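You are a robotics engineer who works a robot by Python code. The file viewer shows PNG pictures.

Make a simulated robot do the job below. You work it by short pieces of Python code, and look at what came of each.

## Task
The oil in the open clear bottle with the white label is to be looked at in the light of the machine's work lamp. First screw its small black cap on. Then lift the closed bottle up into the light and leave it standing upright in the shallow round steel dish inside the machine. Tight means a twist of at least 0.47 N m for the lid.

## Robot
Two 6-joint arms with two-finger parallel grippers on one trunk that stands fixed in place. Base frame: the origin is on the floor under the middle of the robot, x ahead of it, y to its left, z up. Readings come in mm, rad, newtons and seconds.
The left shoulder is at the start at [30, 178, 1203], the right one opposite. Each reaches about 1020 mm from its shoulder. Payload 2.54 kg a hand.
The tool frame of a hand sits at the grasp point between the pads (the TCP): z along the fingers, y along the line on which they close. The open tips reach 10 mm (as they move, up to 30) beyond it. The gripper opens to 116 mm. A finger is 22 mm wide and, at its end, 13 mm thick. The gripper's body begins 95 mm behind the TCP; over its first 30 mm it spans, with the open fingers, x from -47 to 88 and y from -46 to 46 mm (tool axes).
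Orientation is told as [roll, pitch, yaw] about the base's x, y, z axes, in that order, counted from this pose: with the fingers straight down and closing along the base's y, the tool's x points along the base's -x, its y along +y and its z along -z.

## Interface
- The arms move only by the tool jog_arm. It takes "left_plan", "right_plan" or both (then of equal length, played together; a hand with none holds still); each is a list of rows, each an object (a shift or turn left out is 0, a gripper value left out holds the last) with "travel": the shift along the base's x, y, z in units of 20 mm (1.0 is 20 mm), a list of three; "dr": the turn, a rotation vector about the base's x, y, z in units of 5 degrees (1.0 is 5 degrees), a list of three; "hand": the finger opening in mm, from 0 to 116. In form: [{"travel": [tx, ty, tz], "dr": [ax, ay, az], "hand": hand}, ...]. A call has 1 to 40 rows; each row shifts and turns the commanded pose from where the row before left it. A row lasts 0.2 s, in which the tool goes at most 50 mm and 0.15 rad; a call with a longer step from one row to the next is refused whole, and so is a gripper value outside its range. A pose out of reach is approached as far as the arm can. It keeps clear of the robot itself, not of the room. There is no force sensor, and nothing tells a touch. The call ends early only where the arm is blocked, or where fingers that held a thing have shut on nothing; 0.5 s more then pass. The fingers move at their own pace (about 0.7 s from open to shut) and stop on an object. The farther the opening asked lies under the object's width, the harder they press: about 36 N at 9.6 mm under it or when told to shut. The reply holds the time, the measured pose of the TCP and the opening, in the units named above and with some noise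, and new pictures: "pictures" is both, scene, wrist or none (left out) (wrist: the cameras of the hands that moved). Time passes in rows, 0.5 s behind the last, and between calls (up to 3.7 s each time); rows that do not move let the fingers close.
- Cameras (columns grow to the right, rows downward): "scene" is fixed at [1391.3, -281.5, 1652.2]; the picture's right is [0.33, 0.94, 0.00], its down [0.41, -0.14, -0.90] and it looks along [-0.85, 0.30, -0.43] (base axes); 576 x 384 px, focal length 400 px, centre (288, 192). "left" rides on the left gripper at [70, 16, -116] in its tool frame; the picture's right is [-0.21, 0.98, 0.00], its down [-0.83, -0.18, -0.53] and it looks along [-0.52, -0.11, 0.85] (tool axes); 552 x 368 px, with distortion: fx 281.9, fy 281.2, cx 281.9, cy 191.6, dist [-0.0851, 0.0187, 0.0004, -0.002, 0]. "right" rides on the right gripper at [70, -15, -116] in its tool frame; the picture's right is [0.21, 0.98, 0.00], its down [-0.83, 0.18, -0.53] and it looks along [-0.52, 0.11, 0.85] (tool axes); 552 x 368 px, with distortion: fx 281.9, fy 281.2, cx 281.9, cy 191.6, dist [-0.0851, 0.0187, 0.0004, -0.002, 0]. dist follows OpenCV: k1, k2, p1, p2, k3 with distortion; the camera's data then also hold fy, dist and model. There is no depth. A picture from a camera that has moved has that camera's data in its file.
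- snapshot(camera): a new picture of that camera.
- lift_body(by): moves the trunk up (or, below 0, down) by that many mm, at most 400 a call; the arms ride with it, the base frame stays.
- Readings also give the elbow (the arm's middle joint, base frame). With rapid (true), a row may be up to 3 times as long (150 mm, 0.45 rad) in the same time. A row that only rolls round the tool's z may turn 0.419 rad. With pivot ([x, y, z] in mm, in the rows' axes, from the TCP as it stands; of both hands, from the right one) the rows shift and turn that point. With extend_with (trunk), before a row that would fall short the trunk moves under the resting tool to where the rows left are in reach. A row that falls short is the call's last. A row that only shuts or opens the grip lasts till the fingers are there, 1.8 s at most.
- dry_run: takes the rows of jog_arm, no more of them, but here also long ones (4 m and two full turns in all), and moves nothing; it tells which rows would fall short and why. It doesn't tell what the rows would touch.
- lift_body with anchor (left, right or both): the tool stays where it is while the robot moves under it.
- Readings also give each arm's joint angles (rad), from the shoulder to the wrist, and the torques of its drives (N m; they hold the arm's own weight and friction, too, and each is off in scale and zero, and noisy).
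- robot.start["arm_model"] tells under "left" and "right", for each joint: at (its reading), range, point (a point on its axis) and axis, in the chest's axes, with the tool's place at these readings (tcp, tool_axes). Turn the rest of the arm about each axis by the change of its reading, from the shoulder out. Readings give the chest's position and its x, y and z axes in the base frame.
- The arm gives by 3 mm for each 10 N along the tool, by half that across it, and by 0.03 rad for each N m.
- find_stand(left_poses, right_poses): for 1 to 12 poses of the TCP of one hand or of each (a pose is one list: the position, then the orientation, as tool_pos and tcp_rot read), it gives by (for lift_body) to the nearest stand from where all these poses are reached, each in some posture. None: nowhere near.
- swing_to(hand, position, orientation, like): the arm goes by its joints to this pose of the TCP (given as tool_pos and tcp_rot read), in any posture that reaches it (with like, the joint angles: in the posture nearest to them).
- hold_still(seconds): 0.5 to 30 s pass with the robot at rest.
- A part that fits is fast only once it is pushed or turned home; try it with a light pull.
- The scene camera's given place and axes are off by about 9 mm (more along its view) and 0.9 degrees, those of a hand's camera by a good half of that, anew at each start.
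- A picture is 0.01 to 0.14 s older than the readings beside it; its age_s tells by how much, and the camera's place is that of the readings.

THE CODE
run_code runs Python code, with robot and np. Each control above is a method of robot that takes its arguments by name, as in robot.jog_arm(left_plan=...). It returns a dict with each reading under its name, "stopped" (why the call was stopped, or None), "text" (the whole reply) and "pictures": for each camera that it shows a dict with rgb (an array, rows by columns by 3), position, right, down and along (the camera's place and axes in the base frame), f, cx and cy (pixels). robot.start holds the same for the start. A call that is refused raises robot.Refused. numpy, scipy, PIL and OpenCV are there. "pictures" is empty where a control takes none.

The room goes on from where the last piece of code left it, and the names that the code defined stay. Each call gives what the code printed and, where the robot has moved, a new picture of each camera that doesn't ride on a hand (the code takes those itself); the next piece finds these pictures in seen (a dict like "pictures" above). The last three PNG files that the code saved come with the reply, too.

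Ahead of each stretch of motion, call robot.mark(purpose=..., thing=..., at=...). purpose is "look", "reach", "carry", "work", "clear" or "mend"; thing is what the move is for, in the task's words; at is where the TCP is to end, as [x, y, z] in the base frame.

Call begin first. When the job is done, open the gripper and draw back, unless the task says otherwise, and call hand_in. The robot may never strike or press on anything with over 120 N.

Request:
begin()

```text
The code runs in /workdir/runs/start0.
time_s: 0.0
left_tool_pos: [482.6, 113.2, 1481.4]
left_tcp_rot: [0.001, 0.001, 0.0]
left_gripper_width: 115.8
left_joint angles: [-0.143, 0.237, 0.0, 0.981, 0.0, 1.569, 0.143]
left_joint torques: [0.19, -16.37, -0.12, -11.02, -0.05, 0.07, -0.02]
left_elbow: [112.1, 163.3, 1547.3]
right_tool_pos: [325.8, -162.1, 1574.1]
right_tcp_rot: [-0.001, 0.002, 0.0]
right_gripper_width: 116.1
right_joint angles: [-0.056, 0.003, 0.0, 0.63, 0.0, 1.569, 0.056]
right_joint torques: [-0.18, -8.81, -0.17, -8.89, 0.0, 0.02, 0.01]
right_elbow: [31.5, -176.6, 1554.6]
trunk travel left (down, up): [-251.0, 289.0]
chest position: [3.1, -0.8, 1202.5]
chest axes: [[1.0, -0.0002, -0.002], [0.0002, 1.0, 0.0001], [0.002, -0.0001, 1.0]]
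at 0 s; pictures: scene
```

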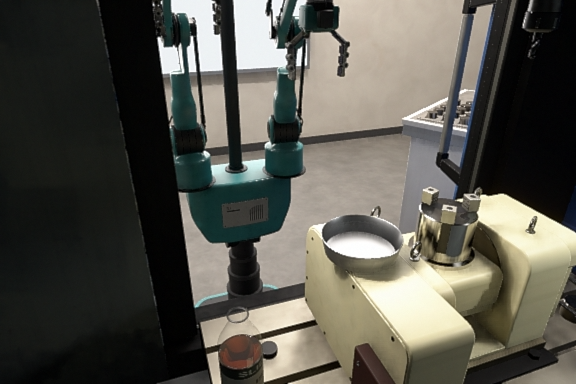

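```python
from PIL import Image
import json
print(robot.start.keys())
print(robot.start['text'])
print(robot.start['arm_model'])
def save(p,name,s=2):
    im=Image.fromarray(np.asarray(p['rgb']).astype(np.uint8))
    im=im.resize((im.width*s,im.height*s),Image.LANCZOS); im.save(name)
S={}
for c in ['scene','left','right']:
    r=robot.snapshot(camera=c)
    S[c]=r['pictures'][c]
    print(c,{k:v for k,v in S[c].items() if k!='rgb'})
    save(S[c],c+'.png')
```

```text
dict_keys(['stopped', 'text', 'time_s', 'left_tool_pos', 'left_tcp_rot', 'left_gripper_width', 'left_joint angles', 'left_joint torques', 'left_elbow', 'right_tool_pos', 'right_tcp_rot', 'right_gripper_width', 'right_joint angles', 'right_joint torques', 'right_elbow', 'trunk travel left (down, up)', 'chest position', 'chest axes', 'pictures', 'arm_model'])
time_s: 0.0
left_tool_pos: [482.6, 113.2, 1481.4]
left_tcp_rot: [0.001, 0.001, 0.0]
left_gripper_width: 115.8
left_joint angles: [-0.143, 0.237, 0.0, 0.981, 0.0, 1.569, 0.143]
left_joint torques: [0.19, -16.37, -0.12, -11.02, -0.05, 0.07, -0.02]
left_elbow: [112.1, 163.3, 1547.3]
right_tool_pos: [325.8, -162.1, 1574.1]
right_tcp_rot: [-0.001, 0.002, 0.0]
right_gripper_width: 116.1
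right_joint angles: [-0.056, 0.003, 0.0, 0.63, 0.0, 1.569, 0.056]
right_joint torques: [-0.18, -8.81, -0.17, -8.89, 0.0, 0.02, 0.01]
right_elbow: [31.5, -176.6, 1554.6]
trunk travel left (down, up): [-251.0, 289.0]
chest position: [3.1, -0.8, 1202.5]
chest axes: [[1.0, -0.0002, -0.002], [0.0002, 1.0, 0.0001], [0.002, -0.0001, 1.0]]
{'left': {'at': [-0.14242, 0.23684, 0.0, 0.98018, -0.00017, 1.56957, 0.14224], 'range': [[-2.25147, 2.25147], [-0.90757, 1.46608], [0.0, 0.0], [0.48869, 2.9147], [-2.86234, 2.86234], [-2.00713, 2.00713], [-3.00197, 3.00197]], 'point': [[27.9, 178.3, -162.4], [27.6, 178.3, 1.3], [52.0, 174.8, 104.5], [109.0, 166.6, 345.2], [377.0, 128.1, 527.6], [476.0, 113.9, 527.8], [476.2, 113.9, 462.8]], 'axis': [[-0.002, 0.0001, 1.0], [0.0, 0.0, 0.0], [0.0, 0.0, 0.0], [0.0, 0.0, 0.0], [-0.9899, 0.142, -0.002], [0.142, 0.9899, 0.0003], [-0.0032, 0.0001, 1.0]], 'slides': [False, False, False, False, False, False, False], 'tcp': [476.8, 113.8, 282.8], 'tool_axes': [[-1.0, 0.0002, -0.0032], [0.0002, 1.0, -0.0001], [0.0032, -0.0001, -1.0]]}, 'right': {'at': [-0.05515, 0.00384, 0.0, 0.63059, -0.00017, 1.56975, 0.05533], 'range': [[-2.25147, 2.25147], [-0.90757, 1.46608], [0.0, 0.0], [0.48869, 2.9147], [-2.86234, 2.86234], [-2.00713, 2.00713], [-3.00197, 3.00197]], 'point': [[27.9, -178.0, -162.4], [27.6, -178.0, 1.4], [27.8, -177.9, 107.5], [28.2, -177.8, 355.0], [219.9, -167.2, 619.0], [319.7, -161.7, 619.2], [319.9, -161.7, 554.2]], 'axis': [[0.002, -0.0001, -1.0], [0.0, 0.0, 0.0], [0.0, 0.0, 0.0], [0.0, 0.0, 0.0], [0.9985, 0.0551, 0.002], [-0.0551, 0.9985, -0.0003], [0.0031, -0.0002, -1.0]], 'slides': [False, False, False, False, False, False, False], 'tcp': [320.5, -161.7, 374.2], 'tool_axes': [[-1.0, 0.0001, -0.0031], [0.0002, 1.0, -0.0002], [0.0031, -0.0002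, -1.0]]}}
scene {'position': array([1391.3, -281.5, 1652.2]), 'right': array([0.3278, 0.9448, 0.    ]), 'down': array([ 0.4074, -0.1413, -0.9022]), 'along': array([-0.8524,  0.2957, -0.4313]), 'f': 399.5, 'cx': 288.0, 'cy': 192.0, 'age_s': 0.043}
left {'position': array([ 413.2,  128.1, 1597.8]), 'right': array([ 2.147e-01,  9.767e-01, -1.000e-04]), 'down': array([ 0.8266, -0.1817,  0.5327]), 'along': array([ 0.5203, -0.1145, -0.8463]), 'f': 281.9, 'cx': 281.9, 'cy': 191.6, 'fy': 281.2, 'dist': array([-0.0851,  0.0187,  0.0004, -0.002 ,  0.    ]), 'model': 'radial', 'age_s': 0.019}
right {'position': array([ 257.6, -177.7, 1689.3]), 'right': array([-2.149e-01,  9.767e-01, -8.000e-04]), 'down': array([0.8264, 0.1823, 0.5327]), 'along': array([ 0.5204,  0.1139, -0.8463]), 'f': 281.9, 'cx': 281.9, 'cy': 191.6, 'fy': 281.2, 'dist': array([-0.0851,  0.0187,  0.0004, -0.002 ,  0.    ]), 'model': 'radial', 'age_s': 0.041}
at 0 s; pictures: scene.png, left.png, right.png
```

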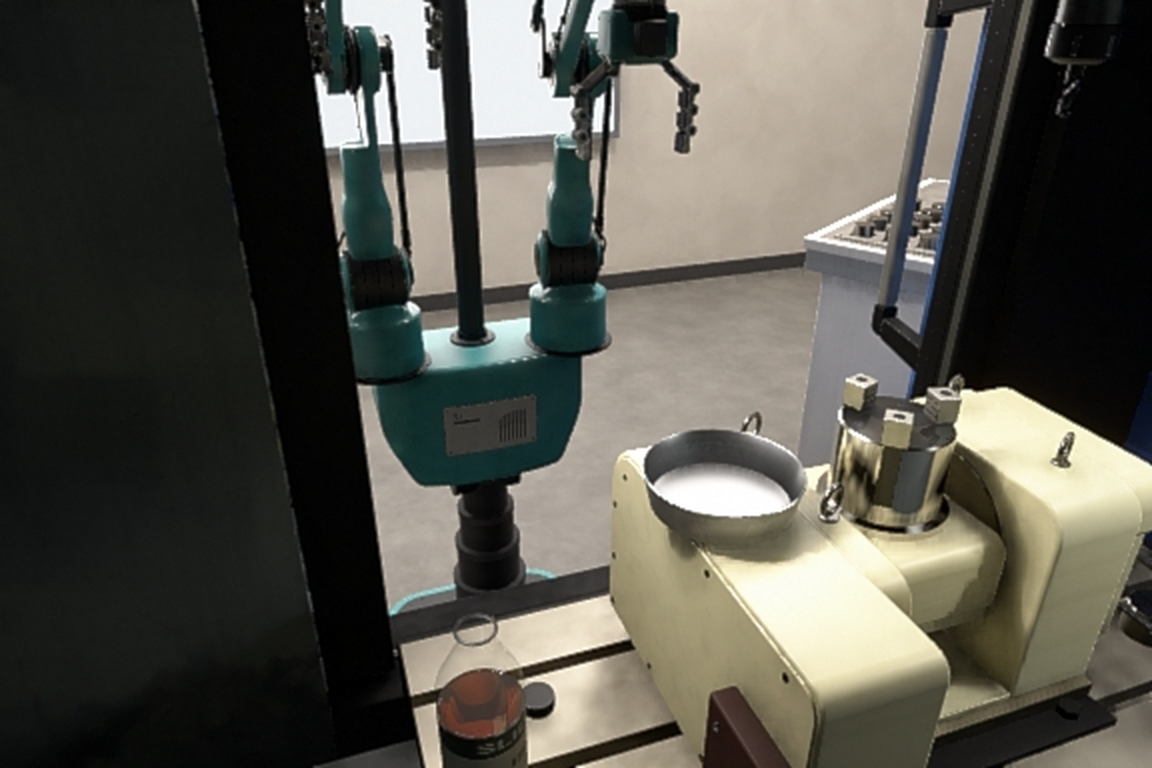

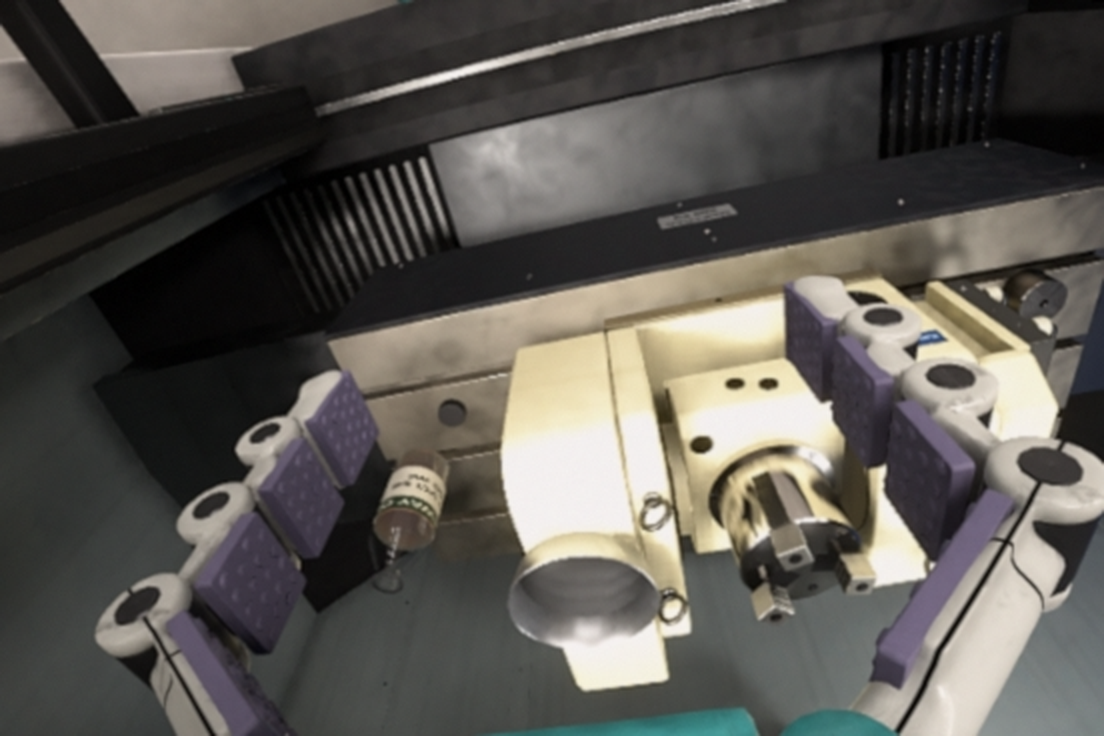

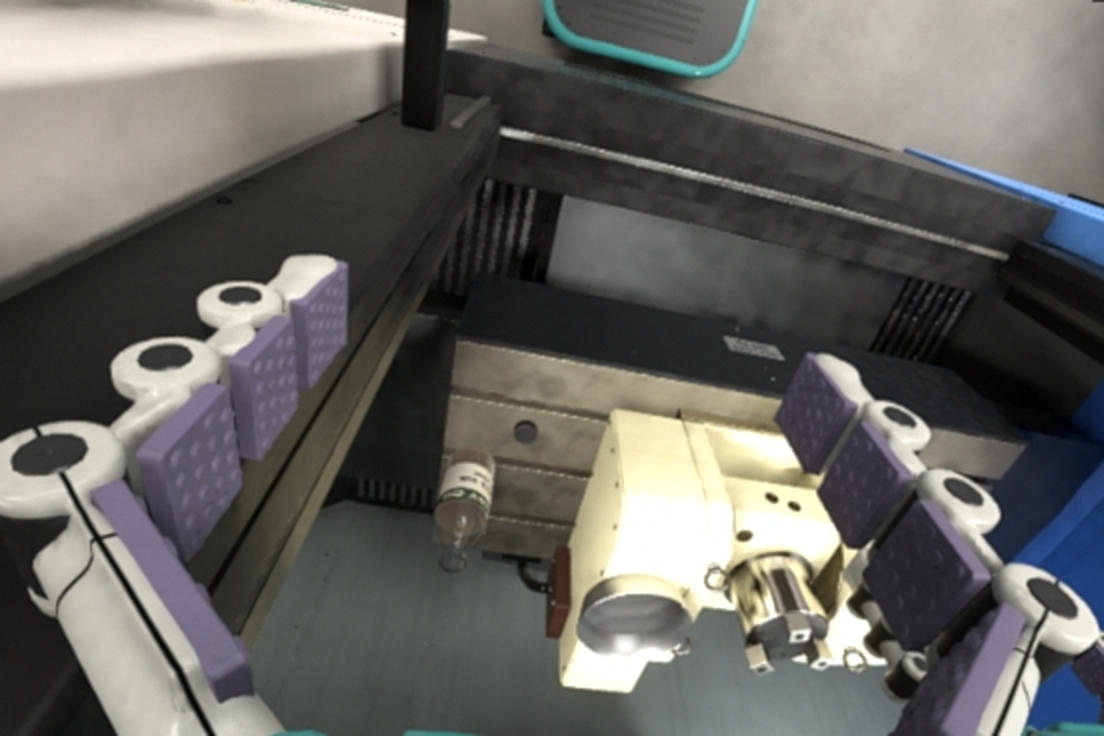

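```python
import cv2
def crop(p,box,name,s=8,gamma=1.0,grid=10):
    a=np.asarray(p['rgb']).astype(np.float32)/255
    a=(a**gamma*255).astype(np.uint8)
    x0,y0,x1,y1=box
    im=cv2.resize(a[y0:y1,x0:x1],None,fx=s,fy=s,interpolation=cv2.INTER_CUBIC)
    im=np.ascontiguousarray(im)
    if grid:
        for x in range((x0//grid+1)*grid,x1,grid):
            X=int((x-x0+0.5)*s); cv2.line(im,(X,0),(X,8),(0,255,0),1); cv2.putText(im,str(x),(X-12,20),0,0.35,(0,255,0),1)
        for y in range((y0//grid+1)*grid,y1,grid):
            Y=int((y-y0+0.5)*s); cv2.line(im,(0,Y),(8,Y),(0,255,0),1); cv2.putText(im,str(y),(10,Y+4),0,0.35,(0,255,0),1)
    Image.fromarray(im).save(name); return im
def avg(cam,n=6):
    ps=[robot.snapshot(camera=cam)['pictures'][cam] for _ in range(n)]
    p=dict(ps[0]); p['rgb']=np.mean([q['rgb'] for q in ps],0).astype(np.uint8)
    for k in ['position','right','down','along']: p[k]=np.mean([q[k] for q in ps],0)
    return p
S={c:avg(c) for c in ['scene','left','right']}
crop(S['scene'],(190,280,320,384),'a.png',8,0.8)
crop(S['left'],(160,180,280,310),'b.png',8,0.8)
crop(S['right'],(190,180,310,310),'c.png',8,0.8)
```

```text
at 0 s; pictures: a.png, b.png, c.png
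```

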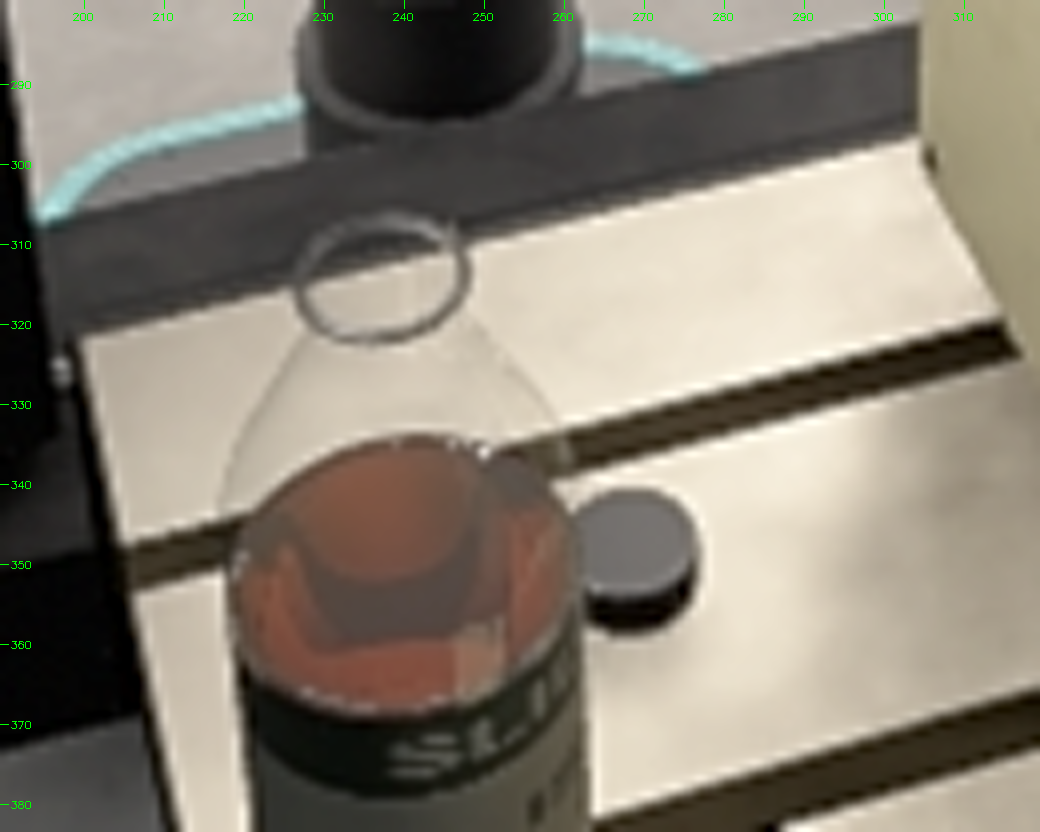

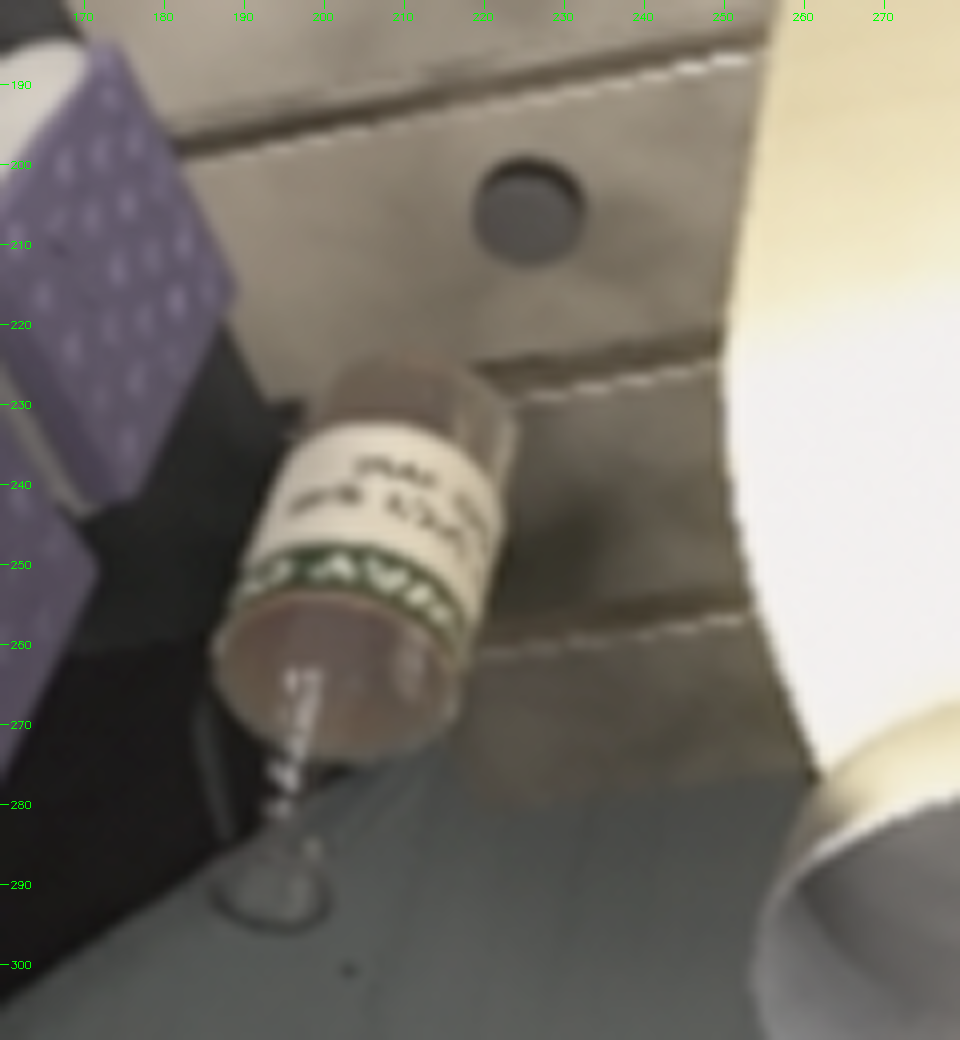

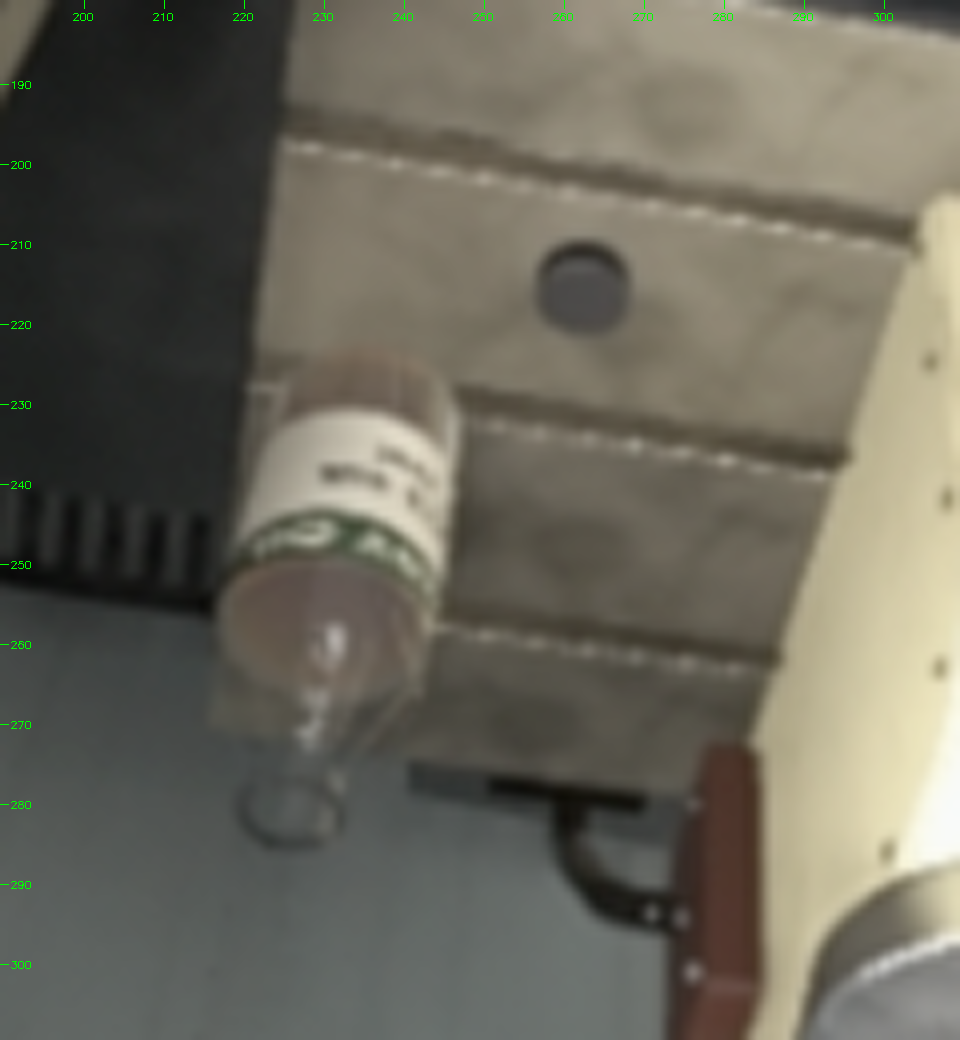

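```python
def KD(p):
    K=np.array([[p['f'],0,p['cx']],[0,p.get('fy',p['f']),p['cy']],[0,0,1.]])
    D=np.array(p.get('dist',np.zeros(5)),float)
    return K,D
def Rc(p): 
    R=np.array([p['right'],p['down'],p['along']],float).T
    u,s,vt=np.linalg.svd(R); return u@vt
def ray(p,uv):
    K,D=KD(p)
    n=cv2.undistortPointsIter(np.array([[uv]],float),K,D,None,None,(3,100,1e-9))[0,0]
    d=Rc(p)@np.array([n[0],n[1],1]); return np.array(p['position'],float),d/np.linalg.norm(d)
def proj(p,P):
    K,D=KD(p); P=np.atleast_2d(np.array(P,float))
    Q=(P-p['position'])@Rc(p)
    return cv2.projectPoints(Q,np.zeros(3),np.zeros(3),K,D)[0][:,0]
def tri(obs):
    A=np.zeros((3,3));b=np.zeros(3)
    rs=[ray(p,uv) for p,uv in obs]
    for o,d in rs:
        M=np.eye(3)-np.outer(d,d);A+=M;b+=M@o
    P=np.linalg.solve(A,b)
    return P.round(1),[np.cross(P-o,d).round(1) for o,d in rs]
def onz(p,uv,z):
    o,d=ray(p,uv); return o+d*(z-o[2])/d[2]
sc,L,R=S['scene'],S['left'],S['right']
for n,a,b,c in [('cap',(268.5,347.3),(225.4,206.8),(262.5,216.4)),('mouth',(237.4,314.4),(193.4,291.1),(225.8,281)),('liq',(240,351.3),(202,264),(230,257.7))]:
    print(n,tri([(sc,a),(L,b),(R,c)]),tri([(L,b),(R,c)]))
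crop(S['scene'],(290,170,440,300),'a.png',7,1)
crop(S['left'],(230,230,380,360),'b.png',7,1)
crop(S['right'],(260,240,400,368),'c.png',7,1)
```

```text
cap (array([ 794.8, -116.5,  990.5]), [array([-0.2,  3.1,  0.9]), array([ 5.2, -5. ,  5.3]), array([-5. ,  4.3, -3.5])]) (array([ 817.2, -120.9,  959.1]), [array([-1.1, -3. ,  0.5]), array([0.4, 3.2, 0.6])])
mouth (array([ 885.2, -191.2, 1181.9]), [array([-1.4,  3.4,  2.1]), array([ 4.2, -2.4,  6.6]), array([-2.7,  2.7, -3.5])]) (array([ 906.9, -196.4, 1163.6]), [array([-0.9, -2. ,  0.5]), array([0.1, 2.2, 0.1])])
liq (array([ 884.3, -191.6, 1097.1]), [array([-1.1,  3.5,  1.6]), array([ 4.9, -3.7,  7. ]), array([-3.9,  3.7, -4.2])]) (array([ 910.5, -198.6, 1071.3]), [array([-1.1, -2.7,  0.6]), array([0.3, 3. , 0.2])])
at 0 s; pictures: a.png, b.png, c.png
```

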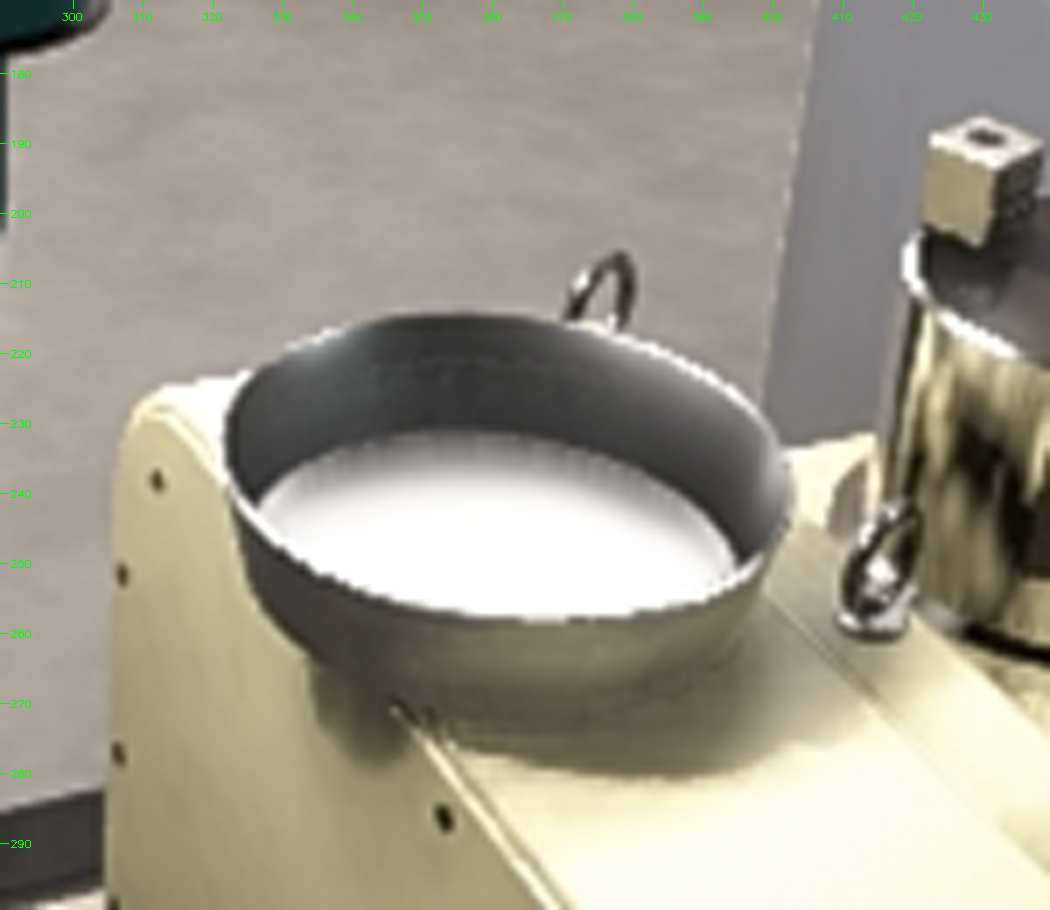

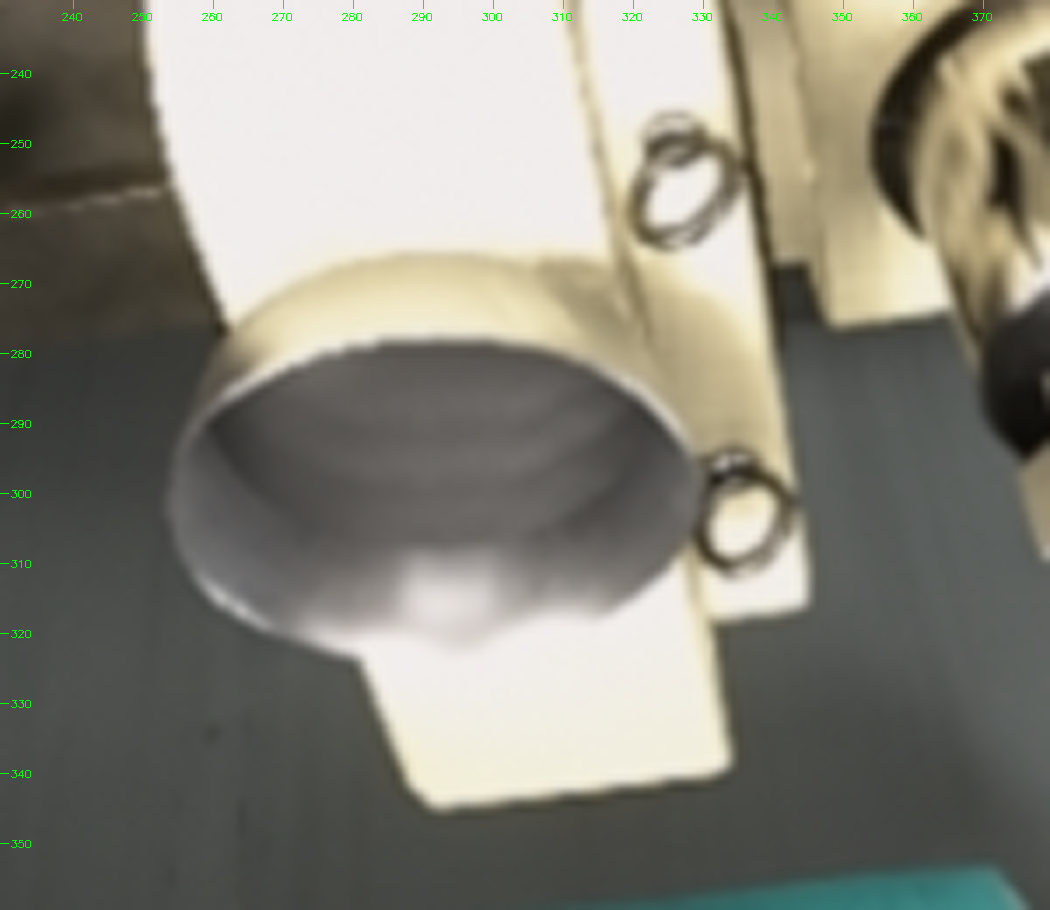

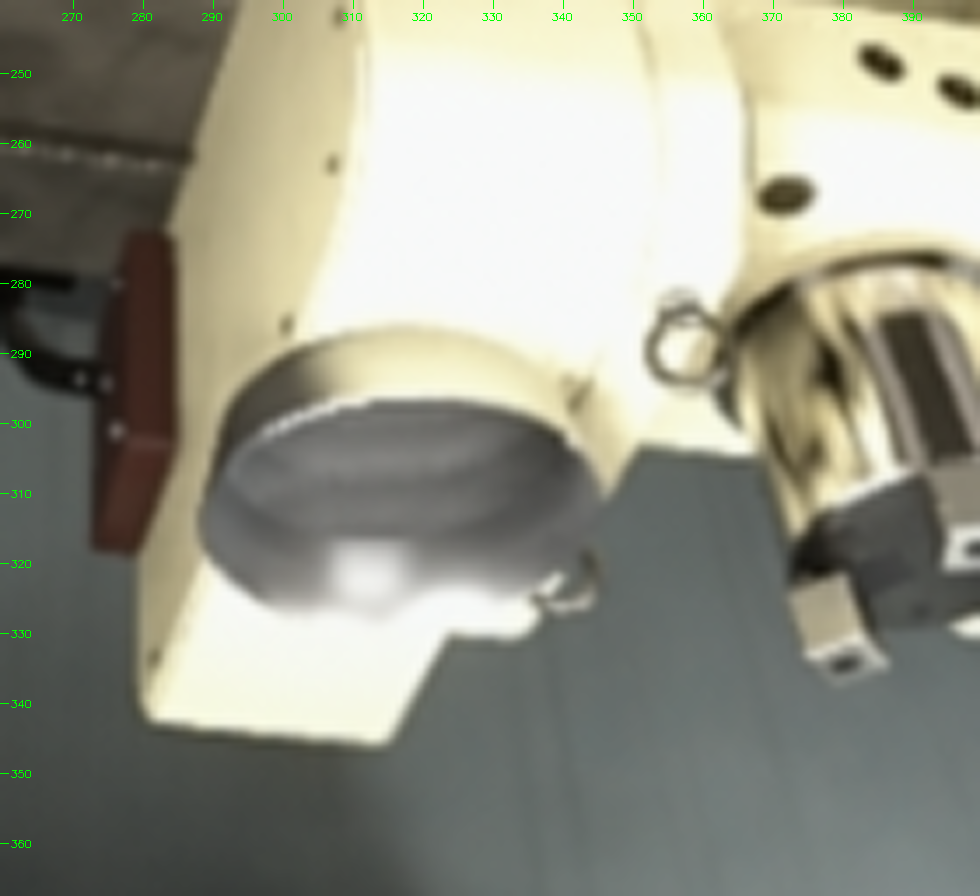

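```python
crop(S['scene'],(395,170,545,290),'a.png',7,1)
crop(S['left'],(320,170,470,330),'b.png',7,1)
crop(S['right'],(330,225,470,368),'c.png',7,1)
```

```text
at 0 s; pictures: a.png, b.png, c.png
```

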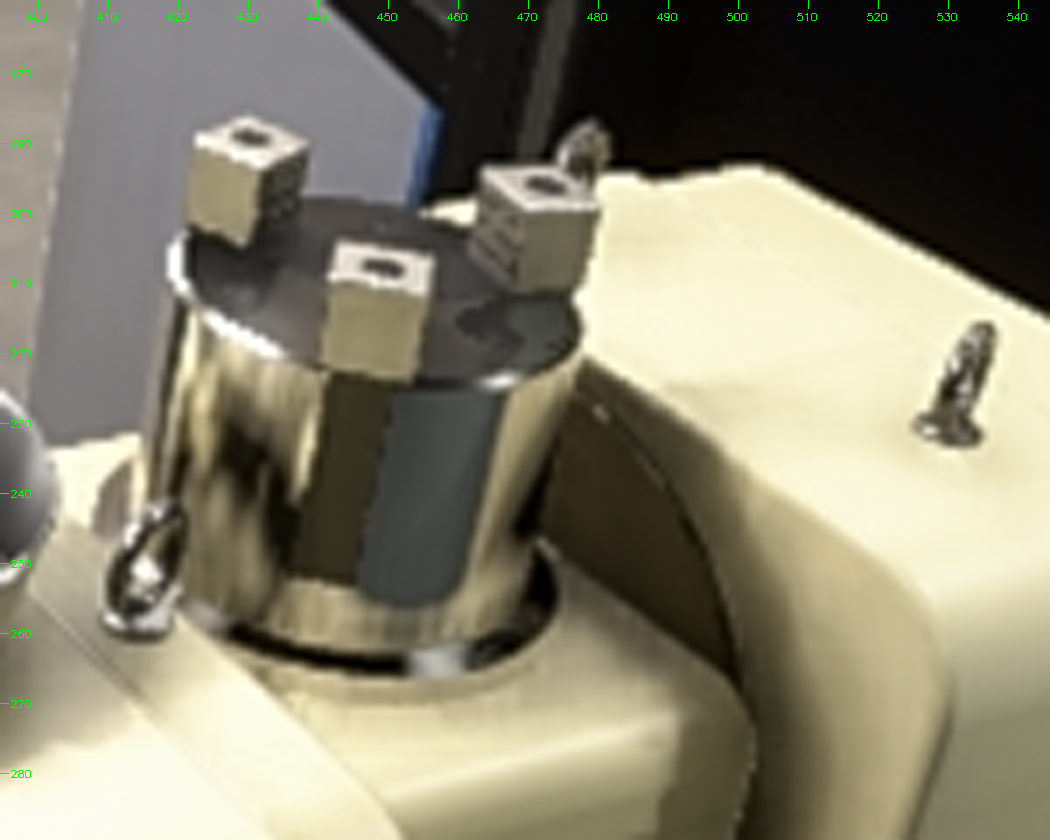

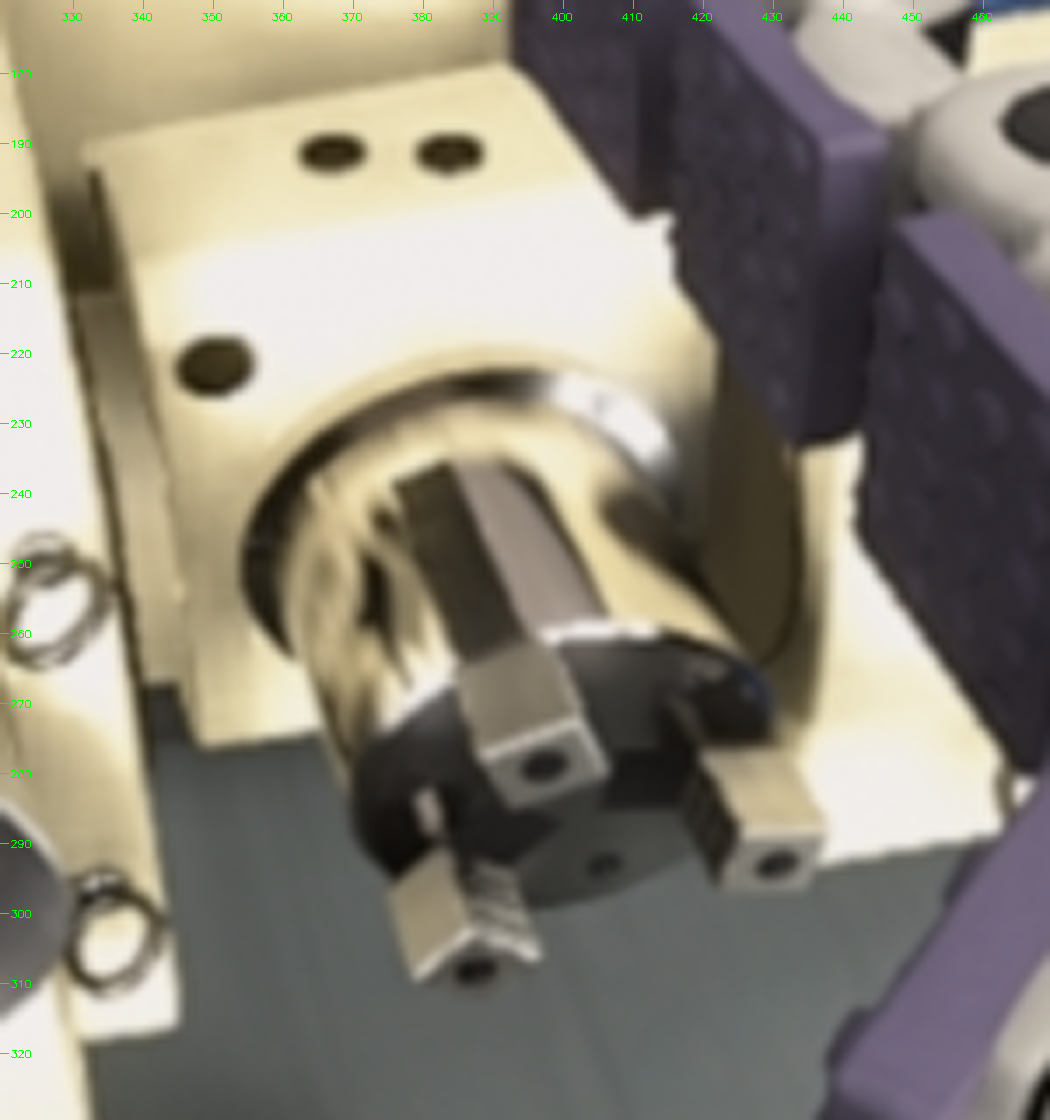

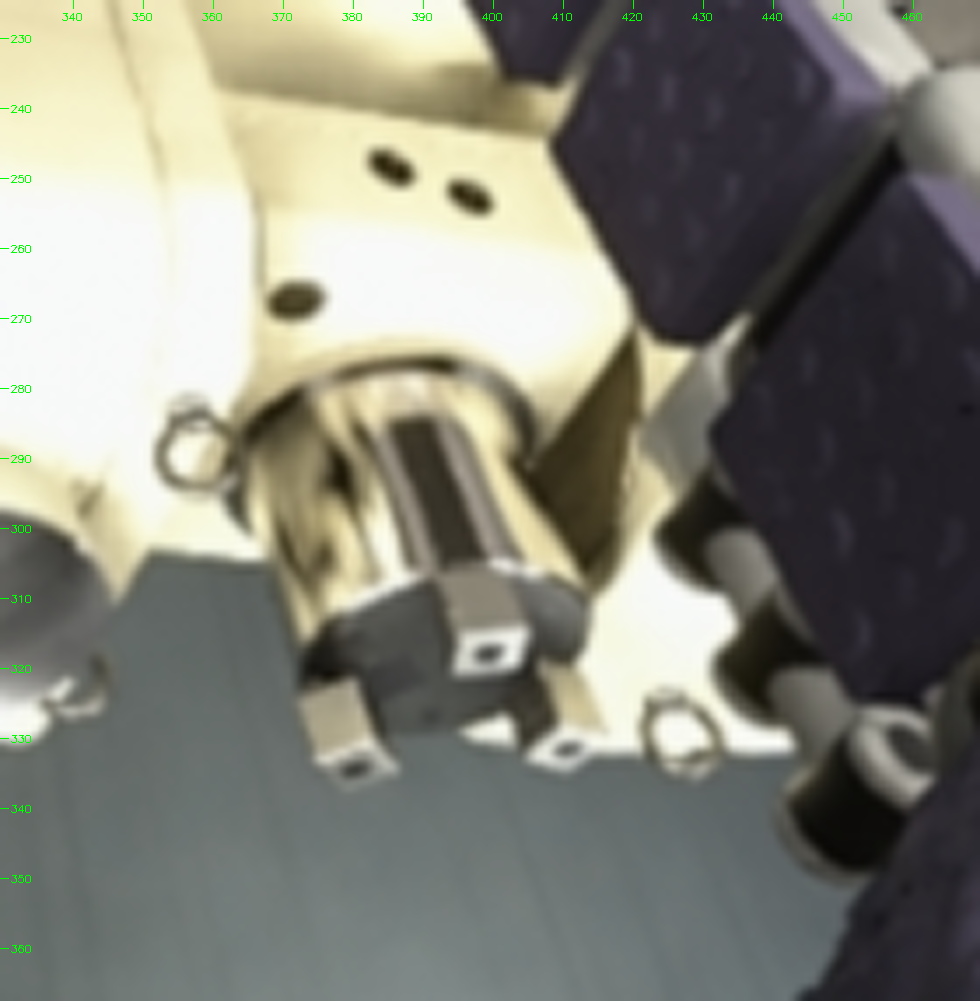

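```python
crop(S['scene'],(0,0,576,384),'a2.png',3,0.5,20)
crop(S['left'],(0,0,552,368),'b2.png',3,0.55,20)
crop(S['right'],(0,0,552,368),'c2.png',3,0.55,20)
```

```text
at 0 s; pictures: a2.png, b2.png, c2.png
```

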